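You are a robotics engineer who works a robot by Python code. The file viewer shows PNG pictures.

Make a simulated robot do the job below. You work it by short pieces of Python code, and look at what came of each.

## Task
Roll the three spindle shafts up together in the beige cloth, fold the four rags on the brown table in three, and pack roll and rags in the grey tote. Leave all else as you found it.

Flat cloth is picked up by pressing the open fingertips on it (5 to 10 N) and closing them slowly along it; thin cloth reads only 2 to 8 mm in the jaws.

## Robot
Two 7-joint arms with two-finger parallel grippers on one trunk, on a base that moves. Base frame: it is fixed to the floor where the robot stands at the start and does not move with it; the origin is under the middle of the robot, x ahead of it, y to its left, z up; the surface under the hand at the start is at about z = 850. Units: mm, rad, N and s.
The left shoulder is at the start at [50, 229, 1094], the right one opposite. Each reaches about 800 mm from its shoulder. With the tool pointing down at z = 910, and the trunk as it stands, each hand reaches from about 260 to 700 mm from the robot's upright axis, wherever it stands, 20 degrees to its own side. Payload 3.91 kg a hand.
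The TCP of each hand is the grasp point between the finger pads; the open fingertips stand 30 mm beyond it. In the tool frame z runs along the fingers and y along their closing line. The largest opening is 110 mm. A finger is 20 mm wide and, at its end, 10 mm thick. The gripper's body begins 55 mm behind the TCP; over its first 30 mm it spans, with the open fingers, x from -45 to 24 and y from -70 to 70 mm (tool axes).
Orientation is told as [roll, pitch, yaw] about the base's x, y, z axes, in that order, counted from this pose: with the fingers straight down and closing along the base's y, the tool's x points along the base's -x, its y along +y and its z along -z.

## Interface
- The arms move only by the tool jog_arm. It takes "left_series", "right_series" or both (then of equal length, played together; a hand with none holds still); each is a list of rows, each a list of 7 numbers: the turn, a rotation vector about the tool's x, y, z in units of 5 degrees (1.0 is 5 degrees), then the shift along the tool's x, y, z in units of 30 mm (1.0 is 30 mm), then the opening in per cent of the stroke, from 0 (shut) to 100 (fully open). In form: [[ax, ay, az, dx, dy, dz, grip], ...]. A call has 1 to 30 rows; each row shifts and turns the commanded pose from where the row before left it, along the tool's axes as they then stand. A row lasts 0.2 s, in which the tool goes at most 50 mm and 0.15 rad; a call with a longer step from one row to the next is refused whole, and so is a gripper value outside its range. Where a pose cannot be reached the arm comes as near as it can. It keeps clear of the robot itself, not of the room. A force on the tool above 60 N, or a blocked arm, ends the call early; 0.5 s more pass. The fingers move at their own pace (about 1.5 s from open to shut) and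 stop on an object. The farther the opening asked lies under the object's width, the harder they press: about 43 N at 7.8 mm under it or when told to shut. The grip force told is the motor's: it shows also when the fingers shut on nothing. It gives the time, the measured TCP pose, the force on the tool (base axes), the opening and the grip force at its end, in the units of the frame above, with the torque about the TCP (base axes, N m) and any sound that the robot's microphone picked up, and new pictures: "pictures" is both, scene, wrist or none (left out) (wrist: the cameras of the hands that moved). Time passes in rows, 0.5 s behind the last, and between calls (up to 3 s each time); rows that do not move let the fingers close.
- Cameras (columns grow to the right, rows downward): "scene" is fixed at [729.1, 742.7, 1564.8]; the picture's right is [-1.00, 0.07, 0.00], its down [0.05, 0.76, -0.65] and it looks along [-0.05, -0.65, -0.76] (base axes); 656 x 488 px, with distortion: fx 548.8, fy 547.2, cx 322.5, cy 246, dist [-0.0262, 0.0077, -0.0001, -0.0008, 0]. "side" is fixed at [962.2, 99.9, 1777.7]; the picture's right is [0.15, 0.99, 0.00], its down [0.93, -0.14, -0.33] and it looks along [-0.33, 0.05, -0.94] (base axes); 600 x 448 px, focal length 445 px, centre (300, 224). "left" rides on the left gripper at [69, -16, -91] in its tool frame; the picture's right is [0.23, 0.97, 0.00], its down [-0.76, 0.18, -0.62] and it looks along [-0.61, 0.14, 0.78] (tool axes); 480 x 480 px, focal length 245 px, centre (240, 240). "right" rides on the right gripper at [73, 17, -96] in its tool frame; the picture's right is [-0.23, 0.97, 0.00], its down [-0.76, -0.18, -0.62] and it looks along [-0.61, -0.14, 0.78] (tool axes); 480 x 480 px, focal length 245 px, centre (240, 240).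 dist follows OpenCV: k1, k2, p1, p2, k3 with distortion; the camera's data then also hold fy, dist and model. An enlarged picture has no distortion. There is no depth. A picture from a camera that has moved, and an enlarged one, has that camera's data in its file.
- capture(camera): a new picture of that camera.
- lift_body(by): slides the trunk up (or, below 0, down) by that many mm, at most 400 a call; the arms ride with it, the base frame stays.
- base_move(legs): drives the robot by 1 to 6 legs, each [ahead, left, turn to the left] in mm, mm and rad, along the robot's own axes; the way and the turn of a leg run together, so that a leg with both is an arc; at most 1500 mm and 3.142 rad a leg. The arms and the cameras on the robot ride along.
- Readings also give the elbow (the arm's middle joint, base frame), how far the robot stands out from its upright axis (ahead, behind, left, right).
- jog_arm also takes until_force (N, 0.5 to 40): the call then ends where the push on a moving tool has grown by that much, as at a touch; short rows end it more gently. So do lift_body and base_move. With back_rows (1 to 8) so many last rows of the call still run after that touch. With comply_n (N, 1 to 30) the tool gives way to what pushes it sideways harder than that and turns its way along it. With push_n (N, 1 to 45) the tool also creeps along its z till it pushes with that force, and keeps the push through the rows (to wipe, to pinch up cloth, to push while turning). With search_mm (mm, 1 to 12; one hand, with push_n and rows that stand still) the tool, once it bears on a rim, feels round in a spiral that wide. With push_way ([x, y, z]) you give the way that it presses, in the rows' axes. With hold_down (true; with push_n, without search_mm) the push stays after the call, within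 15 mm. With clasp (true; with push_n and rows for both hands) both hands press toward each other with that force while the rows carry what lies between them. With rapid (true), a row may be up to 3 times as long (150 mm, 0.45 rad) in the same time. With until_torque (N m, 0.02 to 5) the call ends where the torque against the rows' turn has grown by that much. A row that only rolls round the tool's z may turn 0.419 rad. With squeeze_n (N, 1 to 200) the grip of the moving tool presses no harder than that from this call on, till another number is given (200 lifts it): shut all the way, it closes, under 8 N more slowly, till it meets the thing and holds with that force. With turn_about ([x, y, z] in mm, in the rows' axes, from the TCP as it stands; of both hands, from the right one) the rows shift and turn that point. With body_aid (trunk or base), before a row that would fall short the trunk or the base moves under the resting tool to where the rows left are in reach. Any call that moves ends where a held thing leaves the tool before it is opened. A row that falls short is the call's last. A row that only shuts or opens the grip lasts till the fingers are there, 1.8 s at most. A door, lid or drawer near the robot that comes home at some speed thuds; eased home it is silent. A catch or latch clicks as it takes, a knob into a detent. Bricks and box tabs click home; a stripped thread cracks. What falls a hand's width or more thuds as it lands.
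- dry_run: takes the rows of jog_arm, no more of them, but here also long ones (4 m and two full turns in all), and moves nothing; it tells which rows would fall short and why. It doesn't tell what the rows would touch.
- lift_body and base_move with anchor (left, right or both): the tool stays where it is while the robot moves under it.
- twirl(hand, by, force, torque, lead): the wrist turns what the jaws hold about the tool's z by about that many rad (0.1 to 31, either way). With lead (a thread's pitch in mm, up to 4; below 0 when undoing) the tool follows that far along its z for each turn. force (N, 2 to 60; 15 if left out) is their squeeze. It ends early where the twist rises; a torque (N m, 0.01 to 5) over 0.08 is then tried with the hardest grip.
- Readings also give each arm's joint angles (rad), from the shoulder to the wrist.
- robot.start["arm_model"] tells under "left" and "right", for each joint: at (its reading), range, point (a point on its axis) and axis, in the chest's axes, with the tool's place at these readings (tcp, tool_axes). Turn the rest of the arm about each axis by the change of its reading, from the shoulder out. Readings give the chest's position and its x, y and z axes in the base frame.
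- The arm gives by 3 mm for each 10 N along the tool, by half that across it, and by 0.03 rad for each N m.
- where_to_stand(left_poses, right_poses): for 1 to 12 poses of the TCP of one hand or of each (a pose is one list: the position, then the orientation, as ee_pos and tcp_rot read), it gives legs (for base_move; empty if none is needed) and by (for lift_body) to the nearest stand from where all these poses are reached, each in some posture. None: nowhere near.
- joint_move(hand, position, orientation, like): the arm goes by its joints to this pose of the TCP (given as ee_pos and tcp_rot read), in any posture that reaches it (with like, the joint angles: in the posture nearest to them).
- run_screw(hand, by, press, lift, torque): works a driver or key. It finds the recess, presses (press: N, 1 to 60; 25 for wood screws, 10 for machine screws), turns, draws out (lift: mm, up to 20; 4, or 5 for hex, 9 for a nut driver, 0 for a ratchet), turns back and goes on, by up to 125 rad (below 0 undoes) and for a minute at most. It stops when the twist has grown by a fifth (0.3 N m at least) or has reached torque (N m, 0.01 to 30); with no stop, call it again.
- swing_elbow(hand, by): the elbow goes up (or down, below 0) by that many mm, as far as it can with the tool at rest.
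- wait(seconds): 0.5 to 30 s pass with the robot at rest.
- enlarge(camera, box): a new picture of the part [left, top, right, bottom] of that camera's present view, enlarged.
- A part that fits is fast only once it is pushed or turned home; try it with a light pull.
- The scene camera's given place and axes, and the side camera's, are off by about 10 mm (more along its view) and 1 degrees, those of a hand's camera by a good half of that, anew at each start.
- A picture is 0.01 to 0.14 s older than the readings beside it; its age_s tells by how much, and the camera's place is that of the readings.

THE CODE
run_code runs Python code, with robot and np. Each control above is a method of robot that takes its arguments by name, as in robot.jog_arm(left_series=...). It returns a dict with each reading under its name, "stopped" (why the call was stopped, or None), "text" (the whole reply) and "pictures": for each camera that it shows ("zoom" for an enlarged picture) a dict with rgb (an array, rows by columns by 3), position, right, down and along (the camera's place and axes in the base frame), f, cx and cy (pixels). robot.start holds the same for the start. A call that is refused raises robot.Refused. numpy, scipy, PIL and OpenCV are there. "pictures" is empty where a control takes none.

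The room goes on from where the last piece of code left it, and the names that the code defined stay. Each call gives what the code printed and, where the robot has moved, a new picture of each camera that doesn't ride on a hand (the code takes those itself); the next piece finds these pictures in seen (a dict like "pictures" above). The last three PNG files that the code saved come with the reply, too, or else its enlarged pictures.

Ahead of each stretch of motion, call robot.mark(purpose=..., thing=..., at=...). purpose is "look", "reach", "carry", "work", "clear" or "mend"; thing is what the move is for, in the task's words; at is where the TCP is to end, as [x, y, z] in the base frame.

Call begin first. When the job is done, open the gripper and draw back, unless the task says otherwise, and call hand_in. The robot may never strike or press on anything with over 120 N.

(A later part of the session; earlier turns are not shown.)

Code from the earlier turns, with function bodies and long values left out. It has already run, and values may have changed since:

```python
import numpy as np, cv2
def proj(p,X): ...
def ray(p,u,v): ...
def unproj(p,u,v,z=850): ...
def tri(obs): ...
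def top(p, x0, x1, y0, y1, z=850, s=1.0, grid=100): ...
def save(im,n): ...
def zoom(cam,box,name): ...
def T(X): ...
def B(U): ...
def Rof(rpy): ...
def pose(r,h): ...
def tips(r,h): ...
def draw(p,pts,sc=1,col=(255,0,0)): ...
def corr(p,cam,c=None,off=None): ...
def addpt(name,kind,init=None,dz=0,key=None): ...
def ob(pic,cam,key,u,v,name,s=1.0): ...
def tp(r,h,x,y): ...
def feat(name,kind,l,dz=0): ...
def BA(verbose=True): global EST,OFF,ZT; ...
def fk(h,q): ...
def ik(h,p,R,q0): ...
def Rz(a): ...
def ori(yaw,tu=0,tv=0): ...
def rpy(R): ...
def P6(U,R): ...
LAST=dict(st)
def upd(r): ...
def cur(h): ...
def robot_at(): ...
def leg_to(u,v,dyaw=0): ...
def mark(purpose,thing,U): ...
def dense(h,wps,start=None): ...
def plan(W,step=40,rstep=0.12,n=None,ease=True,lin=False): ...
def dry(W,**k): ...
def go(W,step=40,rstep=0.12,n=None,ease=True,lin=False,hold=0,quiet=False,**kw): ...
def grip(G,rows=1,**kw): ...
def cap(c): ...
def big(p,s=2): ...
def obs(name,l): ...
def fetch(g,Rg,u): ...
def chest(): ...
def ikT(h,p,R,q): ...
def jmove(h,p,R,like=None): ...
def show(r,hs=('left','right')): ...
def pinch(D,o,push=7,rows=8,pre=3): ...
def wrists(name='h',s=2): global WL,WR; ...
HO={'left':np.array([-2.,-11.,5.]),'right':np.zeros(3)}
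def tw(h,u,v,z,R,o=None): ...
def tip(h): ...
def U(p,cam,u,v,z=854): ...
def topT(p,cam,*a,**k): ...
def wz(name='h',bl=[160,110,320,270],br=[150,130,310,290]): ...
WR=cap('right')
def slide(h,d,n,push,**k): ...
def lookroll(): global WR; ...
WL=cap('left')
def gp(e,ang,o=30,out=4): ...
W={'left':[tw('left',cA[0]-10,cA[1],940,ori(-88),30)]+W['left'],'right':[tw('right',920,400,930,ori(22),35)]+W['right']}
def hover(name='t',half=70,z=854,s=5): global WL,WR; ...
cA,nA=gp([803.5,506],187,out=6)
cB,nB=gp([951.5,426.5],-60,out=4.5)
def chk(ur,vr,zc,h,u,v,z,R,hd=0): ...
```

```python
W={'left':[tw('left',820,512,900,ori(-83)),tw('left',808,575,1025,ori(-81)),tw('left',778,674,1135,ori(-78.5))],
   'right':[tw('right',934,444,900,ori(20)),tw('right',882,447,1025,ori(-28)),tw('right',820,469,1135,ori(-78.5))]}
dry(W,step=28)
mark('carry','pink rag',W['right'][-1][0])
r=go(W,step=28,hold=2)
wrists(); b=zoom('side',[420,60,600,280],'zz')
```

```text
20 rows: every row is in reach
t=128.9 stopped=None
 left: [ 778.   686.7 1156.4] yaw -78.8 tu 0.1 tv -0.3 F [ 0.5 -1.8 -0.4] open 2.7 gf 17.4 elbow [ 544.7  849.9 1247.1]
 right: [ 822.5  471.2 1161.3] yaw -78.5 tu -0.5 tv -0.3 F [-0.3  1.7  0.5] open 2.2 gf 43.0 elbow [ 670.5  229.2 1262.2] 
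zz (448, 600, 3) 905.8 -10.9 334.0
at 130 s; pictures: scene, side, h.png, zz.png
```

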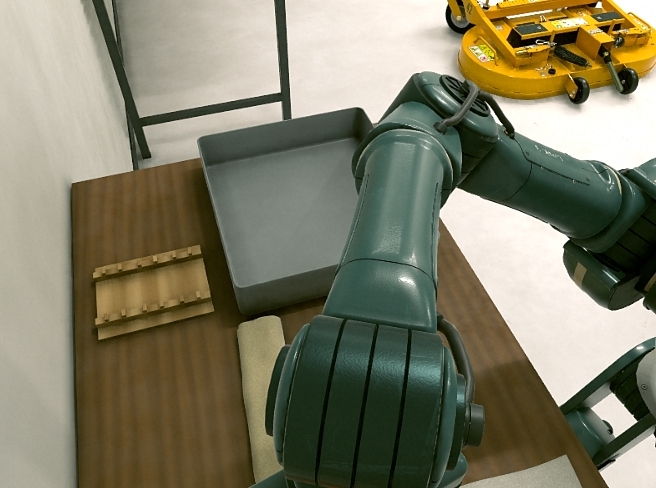

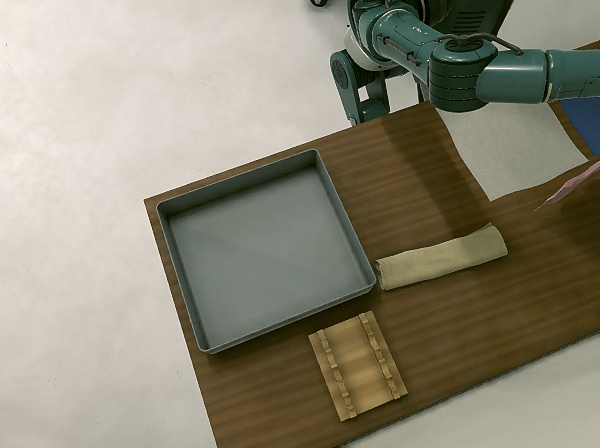

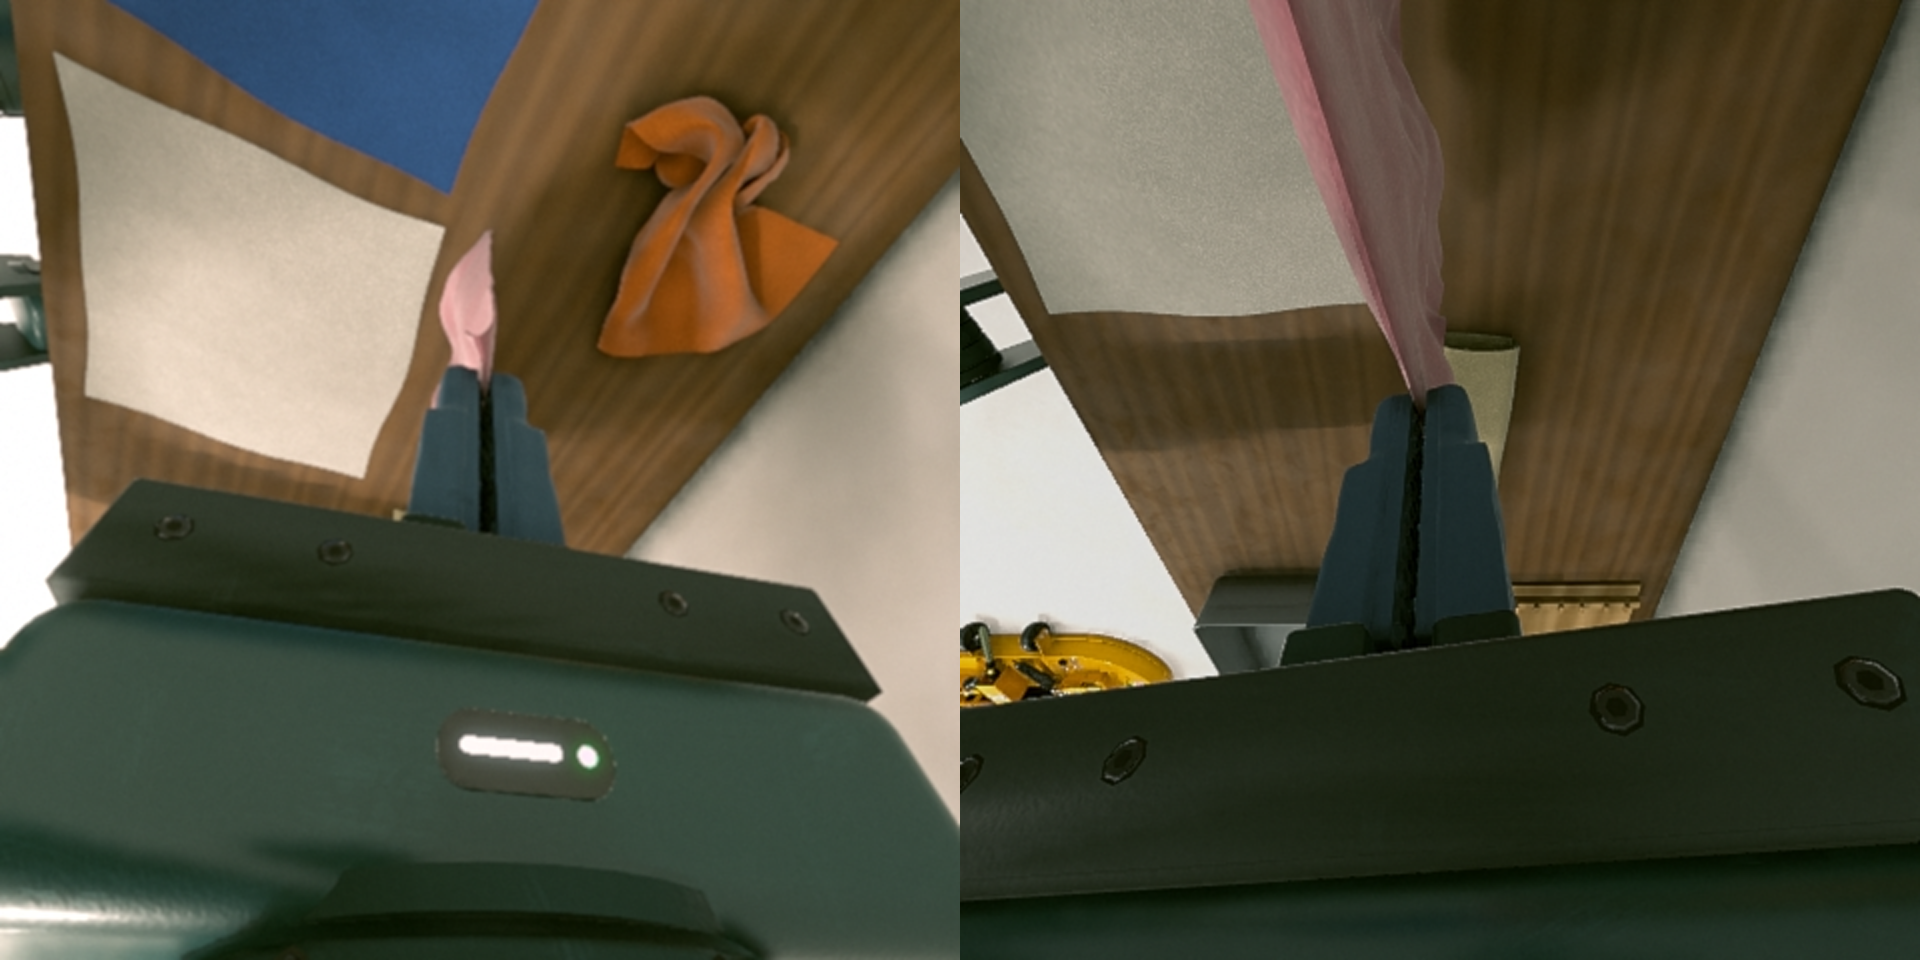

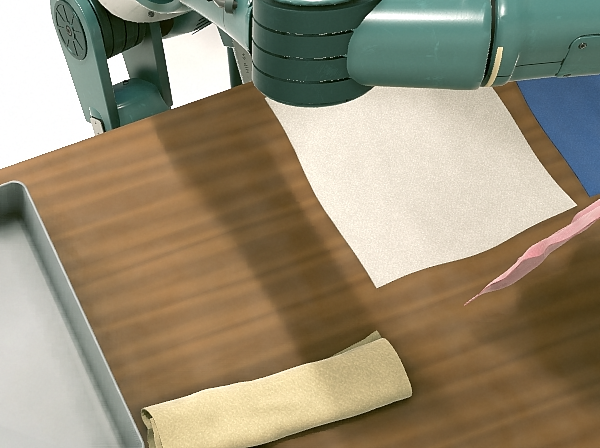

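```python
OR1=robot.enlarge(camera='left',box=[280,35,430,185])['pictures']['zoom']; OL1=WL; save(big(OR1),'o')
def rel(a,l):
    (u,v),hd=robot_at(); return np.array([u,v])+Rz(np.radians(hd))[:2,:2]@np.array([a,l])
hd=robot_at()[1]
r=go({'left':[tw('left',*rel(335,103),1128,ori(hd-90))],'right':[tw('right',*rel(335,-103),1128,ori(hd-90))]},step=25,hold=2)
mark('carry','pink rag',[575,140,1150])
r=upd(robot.base_move(legs=[leg_to(243,243,0)])); show(r); print(robot_at())
a=zoom('scene',[300,150,656,488],'z'); b=zoom('side',[330,0,560,200],'zz')
```

```text
t=133.3 stopped=None
 left: [ 620.   649.3 1153. ] yaw -78.4 tu -0.3 tv -0.1 F [ 0.5 -0.3 -0.2] open 2.7 gf 17.3 elbow [ 485.8  905.8 1261.9]
 right: [ 661.5  437.6 1158. ] yaw -78.4 tu -0.0 tv 0.2 F [0.2 0.9 0.6] open 2.2 gf 43.3 elbow [ 633.4  145.1 1279.9] 
t=136.0 stopped=None
 left: [ 582.5  357.9 1152.8] yaw -89.6 tu -0.3 tv -0.0 F [-0.  -0.2 -0.4] open 2.7 gf 17.3 elbow [ 499.8  634.2 1262.2]
 right: [ 581.5  142.5 1157.7] yaw -90.0 tu -0.1 tv 0.1 F [0.4 0.9 0.3] open 2.2 gf 43.3 elbow [ 497.3 -139.3 1280. ] 
(array([243.5, 241.9]), np.float64(0.5363955241135928))
z (489, 656, 3) 781.3 169.3 138.4
zz (448, 600, 3) 996.4 -24.8 501.8
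at 137 s; pictures: scene, side, o.png, z.png, zz.png
```

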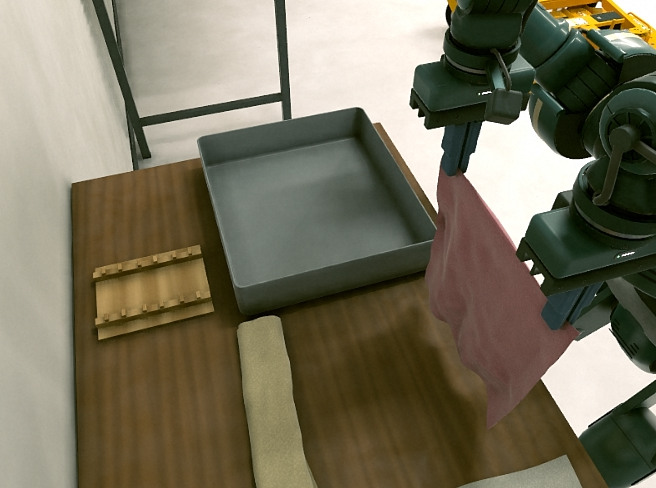

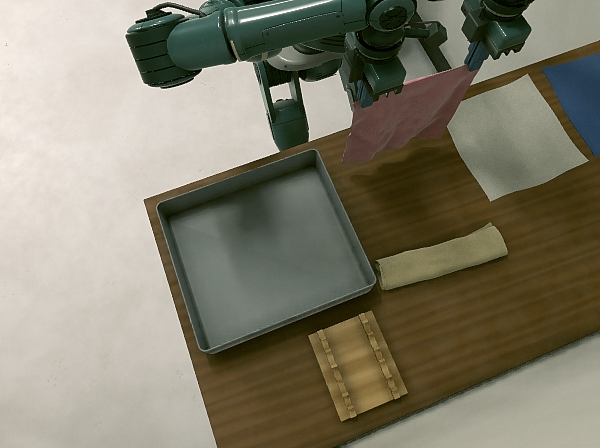

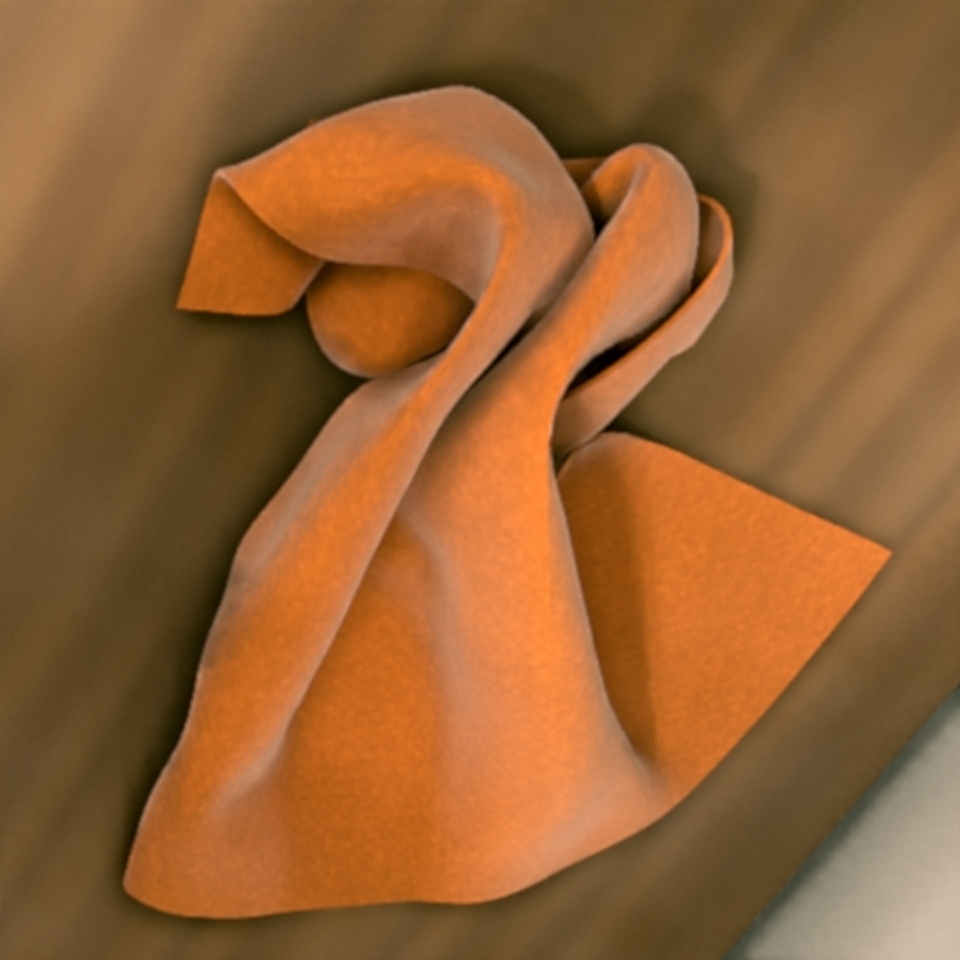

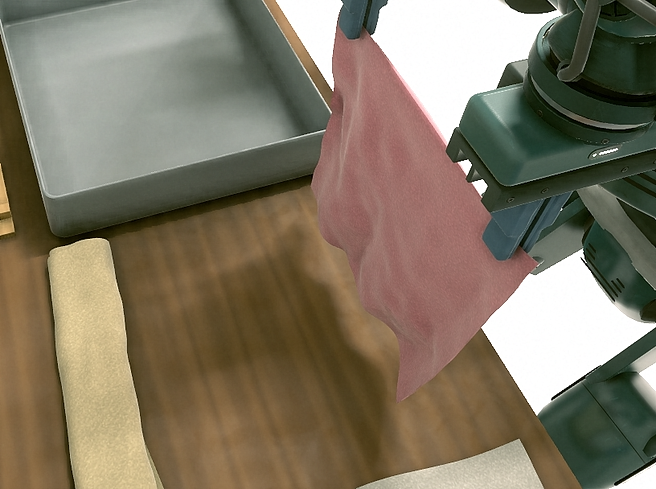

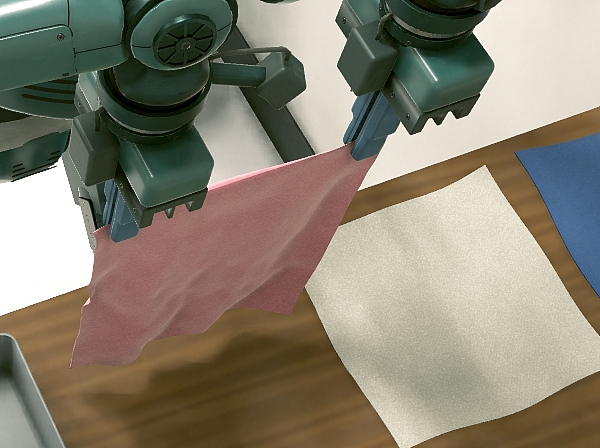

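```python
def TRI(*l):
    X,e=tri([(corr(p,c,off=B(HO[c]) if c in HO else None),u,v) for p,c,u,v in l]); return T(X),e
print(TRI((a,'scene',398,402),(b,'side',291,314)))
print(TRI((a,'scene',311,186),(b,'side',71,368)),TRI((a,'scene',322,235),(b,'side',71,368)))
print('topL',TRI((a,'scene',538,262),(b,'side',376,157)))
print(tip('left'),tip('right'))
```

```text
(array([601.8, 356.2, 892.9]), [array([ 1.1, -0.5]), array([0.3, 1. ])])
(array([580.1, 125.4, 900.6]), [array([ 1.3, -0.6]), array([0.5, 1.5])]) (array([558.1, 144.2, 832.2]), [array([ 7. , -3.6]), array([2.8, 7.8])])
topL (array([ 577.8,  368.2, 1116.9]), [array([-17.1,   7.3]), array([ -1.5, -14.5])])
[ 583.3  346.9 1127.8] [ 581.5  142.6 1127.7]
at 137 s; pictures: none, as the robot has not moved
```

```python
def both(pth,vl,vr,yl=-90,yr=-90,o=None):
    return {'left':[tw('left',u,vl,z,ori(yl,t),o) for u,z,t in pth],'right':[tw('right',u,vr,z,ori(yr,t),o) for u,z,t in pth]}
W=both([(566,1098,0),(582,1078,0),(625,1060,0),(700,990,0),(772,920,0)],347,143)
dry(W,step=20)
mark('work','pink rag',W['right'][-1][0])
r=go(W,step=20,hold=1)
def lookA(u0=480,u1=830,v0=70,v1=420,z=854,s=2.4,sb=[320,90,520,280],cb=[240,250,600,488]):
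    global ZS,ZC
    ZC=robot.enlarge(camera='scene',box=cb)['pictures']['zoom']; ZS=robot.enlarge(camera='side',box=sb)['pictures']['zoom']
    save(np.hstack([topT(ZC,'scene',u0,u1,v0,v1,z=z,s=s,grid=25),topT(ZS,'side',u0,u1,v0,v1,z=z,s=s,grid=25)]),'t')
lookA(); wrists()
```

```text
19 rows: every row is in reach
t=141.6 stopped=None
 left: [770.7 357.  945.1] yaw -89.9 tu 0.0 tv 0.0 F [-0.  -0.2 -0.1] open 2.4 gf 17.2 elbow [ 575.6  584.9 1156.1]
 right: [772.1 141.8 950.3] yaw -90.1 tu 0.1 tv -0.0 F [0.4 0.2 0.4] open 2.2 gf 43.1 elbow [ 581.8  -89.2 1169.9]
at 142 s; pictures: scene, side, t.png, h.png
```

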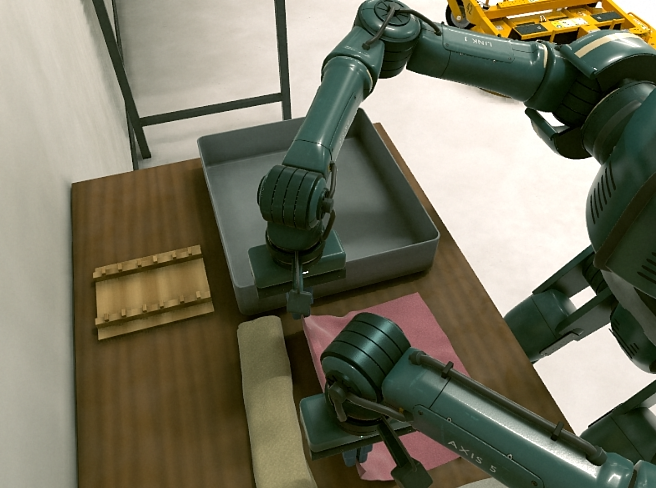

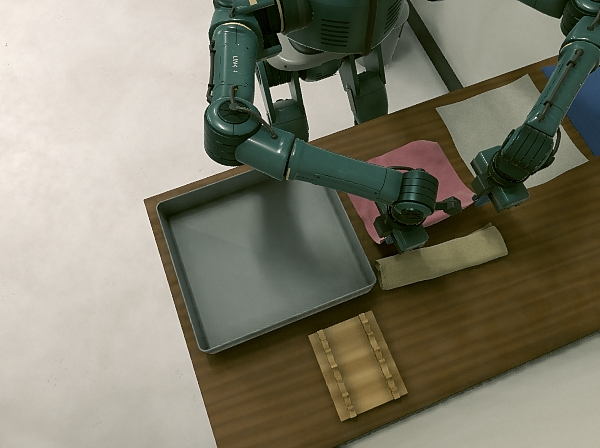

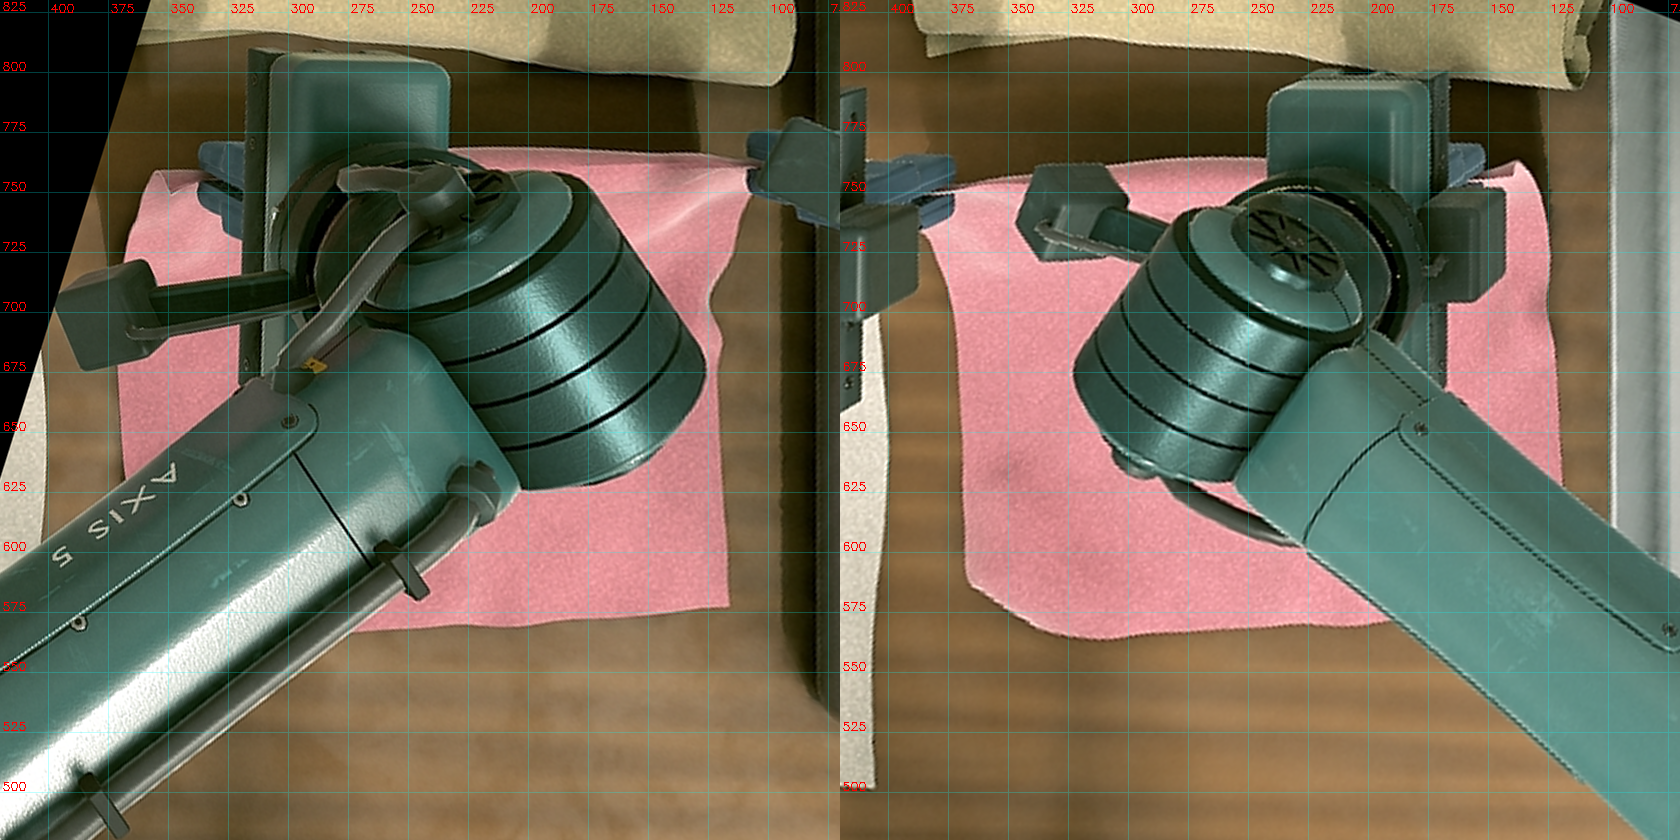

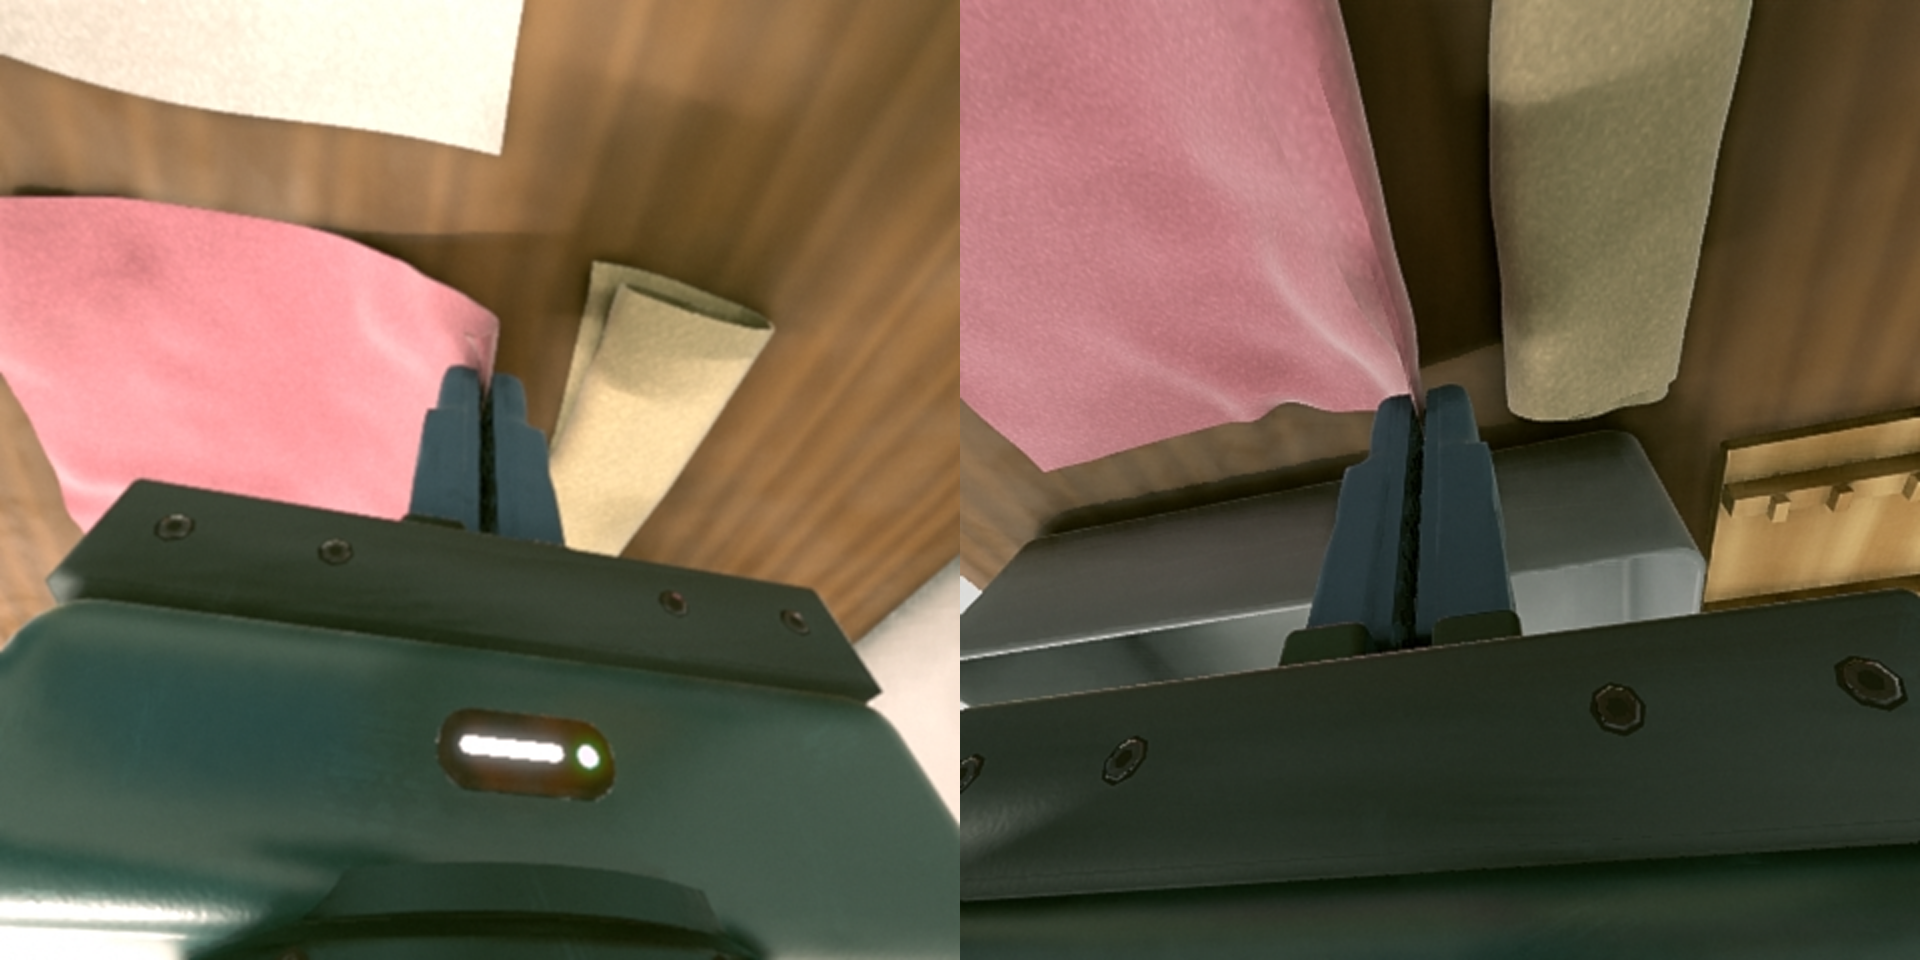

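```python
W=both([(800,914,0),(828,910,0)],347,143)
r=go(W,step=14,hold=1)
lookA(); wrists()
```

```text
t=143.7 stopped=None
 left: [826.5 357.7 934.4] yaw -90.3 tu -0.1 tv -0.1 F [-0.1  0.  -0.2] open 2.4 gf 17.2 elbow [ 591.9  545.2 1138. ]
 right: [827.7 143.1 939.3] yaw -90.1 tu 0.1 tv -0.0 F [0.6 0.5 0.7] open 2.2 gf 42.8 elbow [ 597.2  -49.7 1151.9]
at 144 s; pictures: scene, side, t.png, h.png
```

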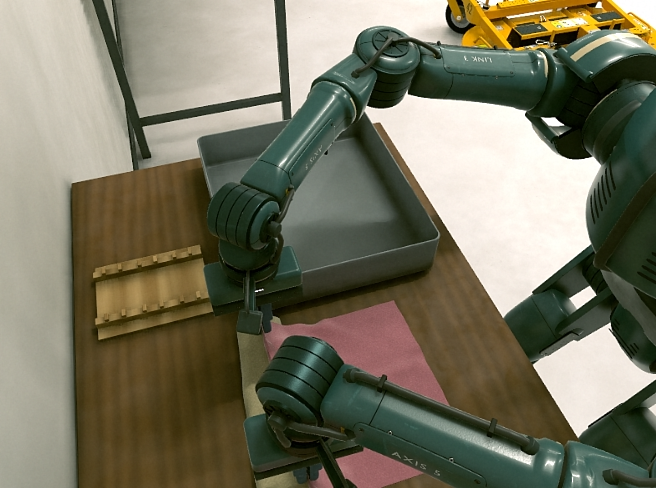

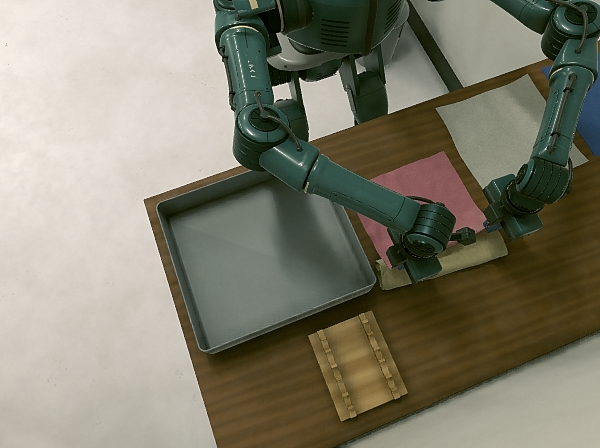

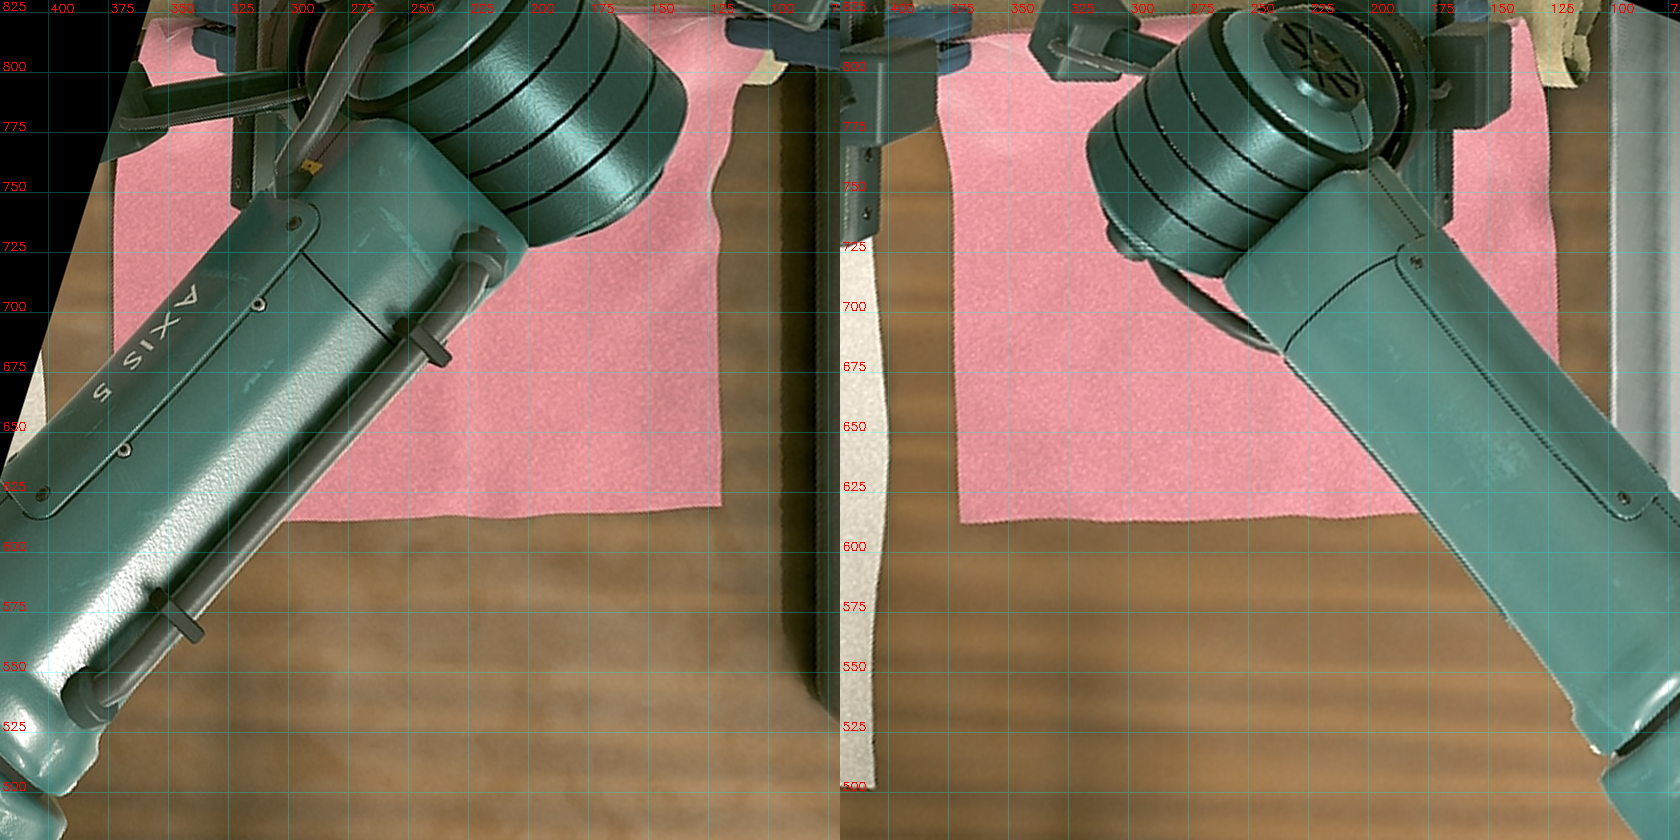

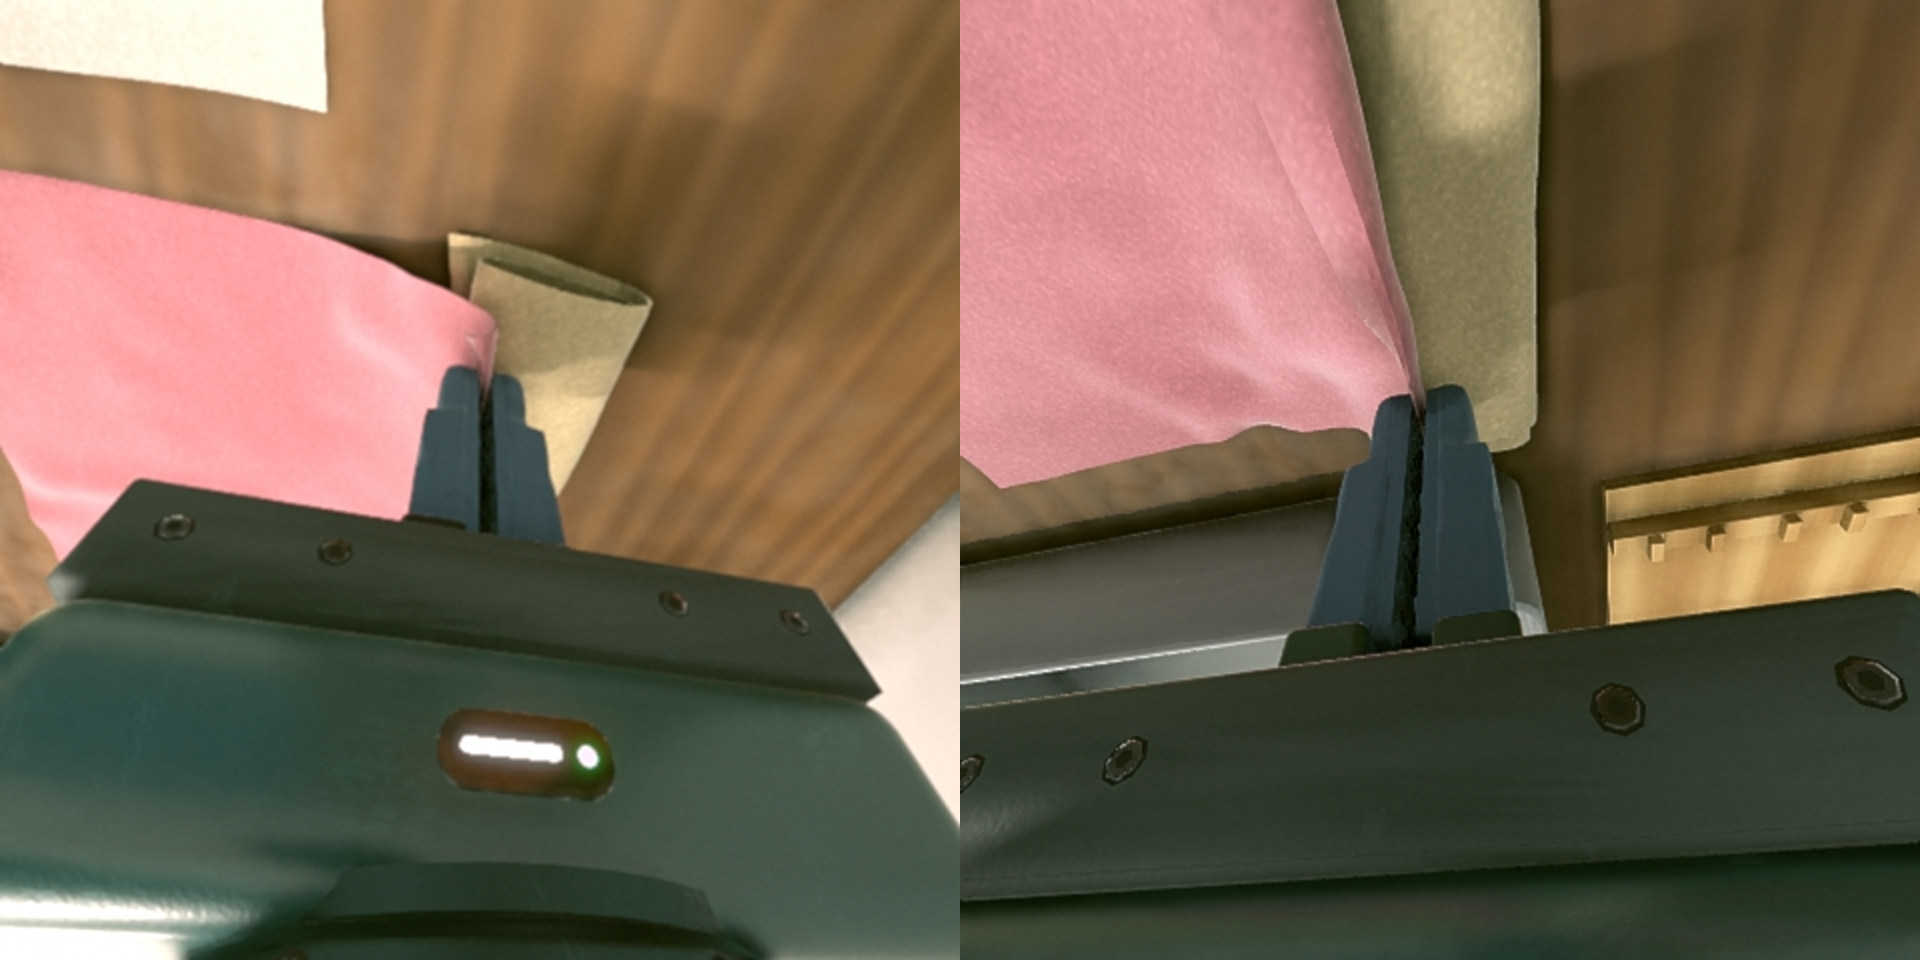

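```python
W=both([(792,913,5),(762,906,18),(738,888,33),(724,866,45)],347.5,143)
dry(W,step=14,rstep=.09)
mark('work','pink rag',W['right'][-1][0])
r=go(W,step=14,rstep=.09)
mark('clear','pink rag',[660,143,930])
grip({'left':12,'right':12})
wrists()
```

```text
14 rows: every row is in reach
t=147.5 stopped=None
 left: [702.2 358.9 882.7] yaw -89.6 tu 44.9 tv 0.3 F [-0.1 -0.3 -1.1] open 2.4 gf 17.3 elbow [ 553.9  637.  1128.8]
 right: [702.3 143.  888.5] yaw -89.7 tu 44.8 tv 0.1 F [-1.   0.5 -0.2] open 2.2 gf 43.2 elbow [ 569.  -123.1 1164. ] 
t=148.3 stopped=None
 left: [702.2 358.9 882.8] yaw -89.6 tu 44.9 tv 0.3 F [-0.2 -0.3 -1. ] open 11.6 gf 0.1 elbow [ 553.9  637.  1128.8]
 right: [702.7 142.4 887.8] yaw -89.7 tu 44.9 tv 0.3 F [-0.9  0.7 -0.2] open 12.2 gf 0.1 elbow [ 568.8 -124.1 1162.9]
at 148 s; pictures: scene, side, h.png
```

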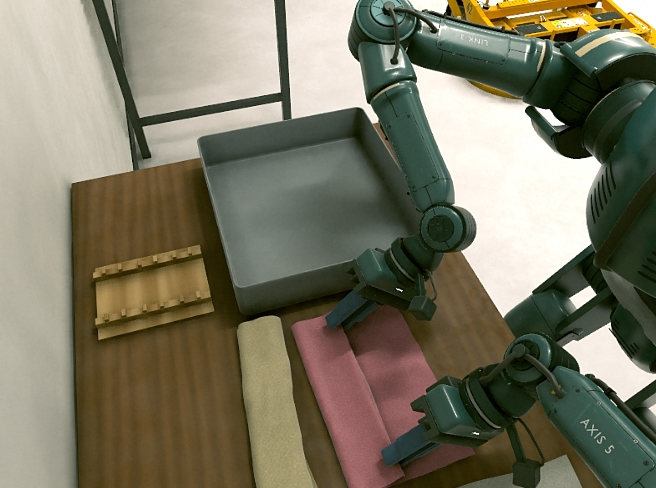

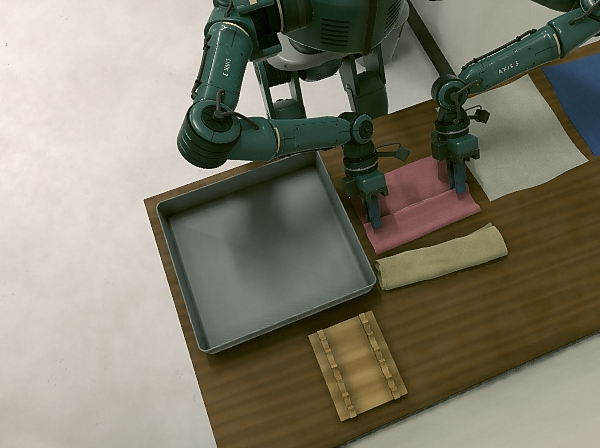

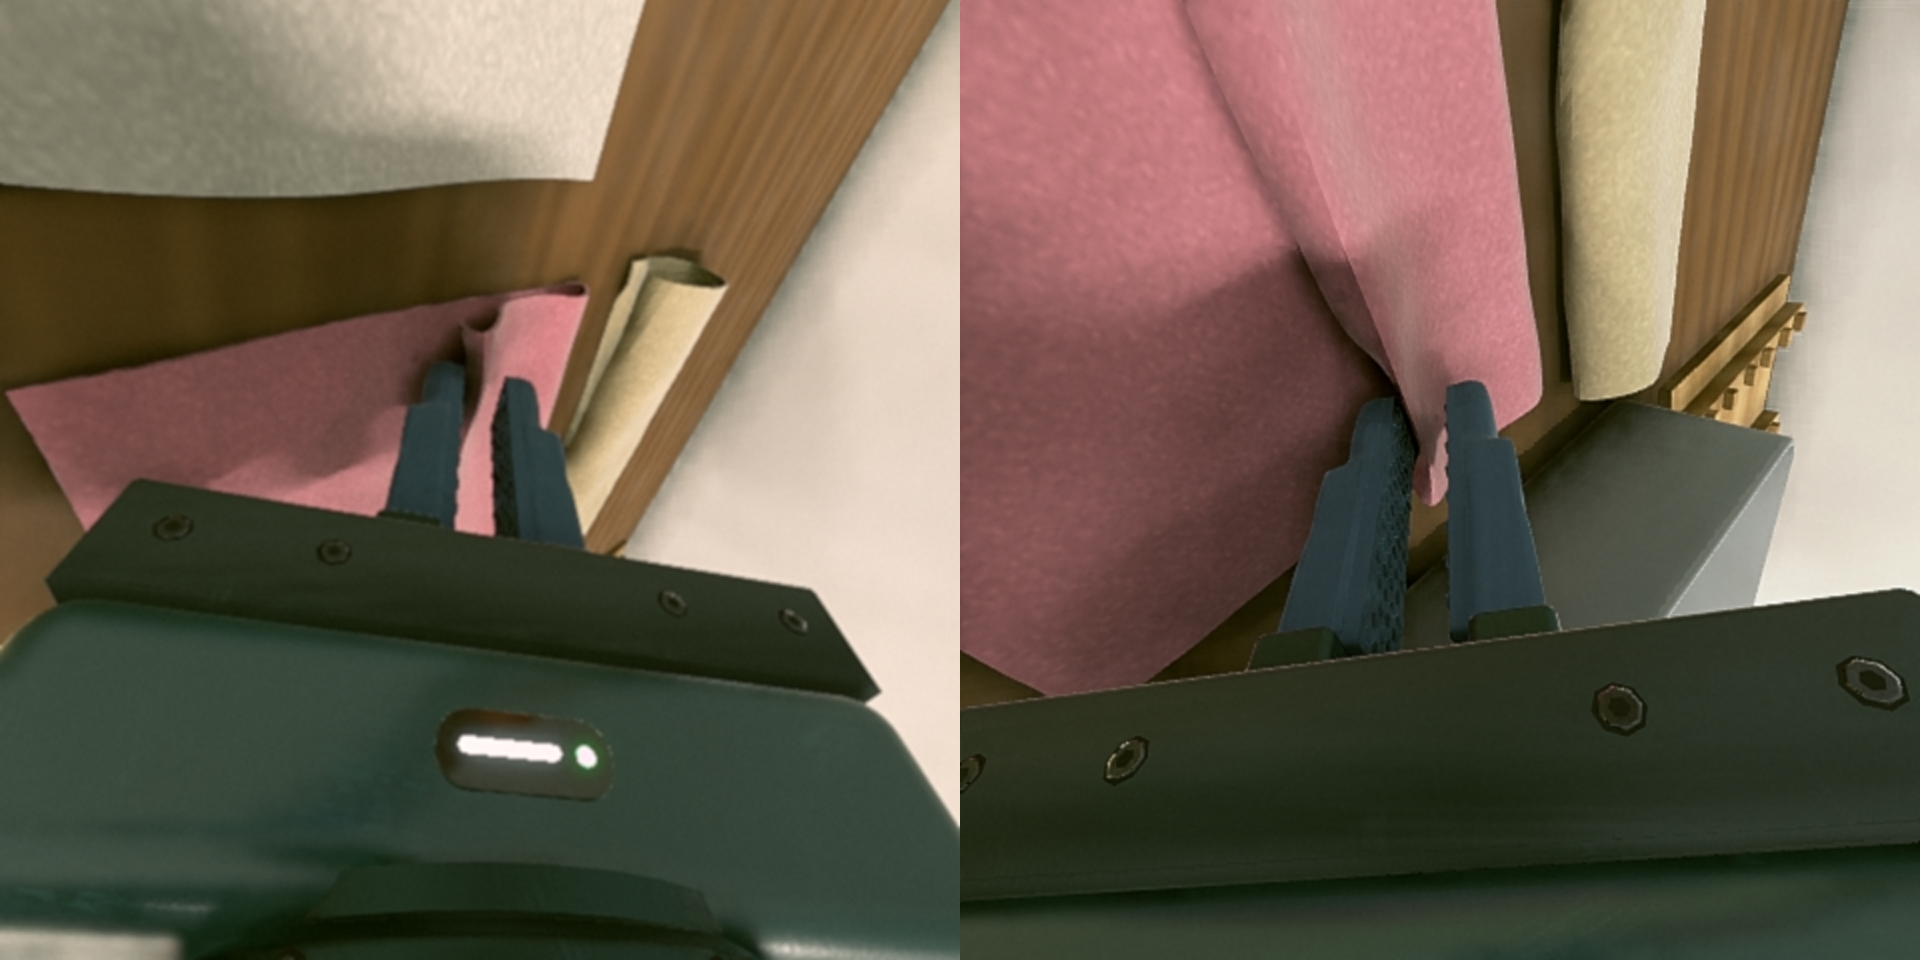

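```python
mark('reach','pink rag',[626,143,884])
W=both([(700,884,40),(660,900,18),(626,895,0)],349,143)
for h in W: W[h]=[(w[0],w[1],o) for w,o in zip(W[h],(14,24,30))]
r=go(W,step=25)
lookA(u0=560); hover('h')
```

```text
t=150.9 stopped=None
 left: [625.  360.  919.6] yaw -90.5 tu 0.0 tv 0.1 F [ 0.1 -0.2 -0.1] open 31.3 gf 0.1 elbow [ 542.9  643.7 1163. ]
 right: [625.8 143.3 925.1] yaw -90.2 tu 0.0 tv 0.2 F [0.2 0.3 0.2] open 31.3 gf 0.1 elbow [ 553.5 -141.  1185. ] 
left tip [626.  349.1 894.6]
right tip [625.8 143.4 895.1]
at 151 s; pictures: scene, side, t.png, h.png
```

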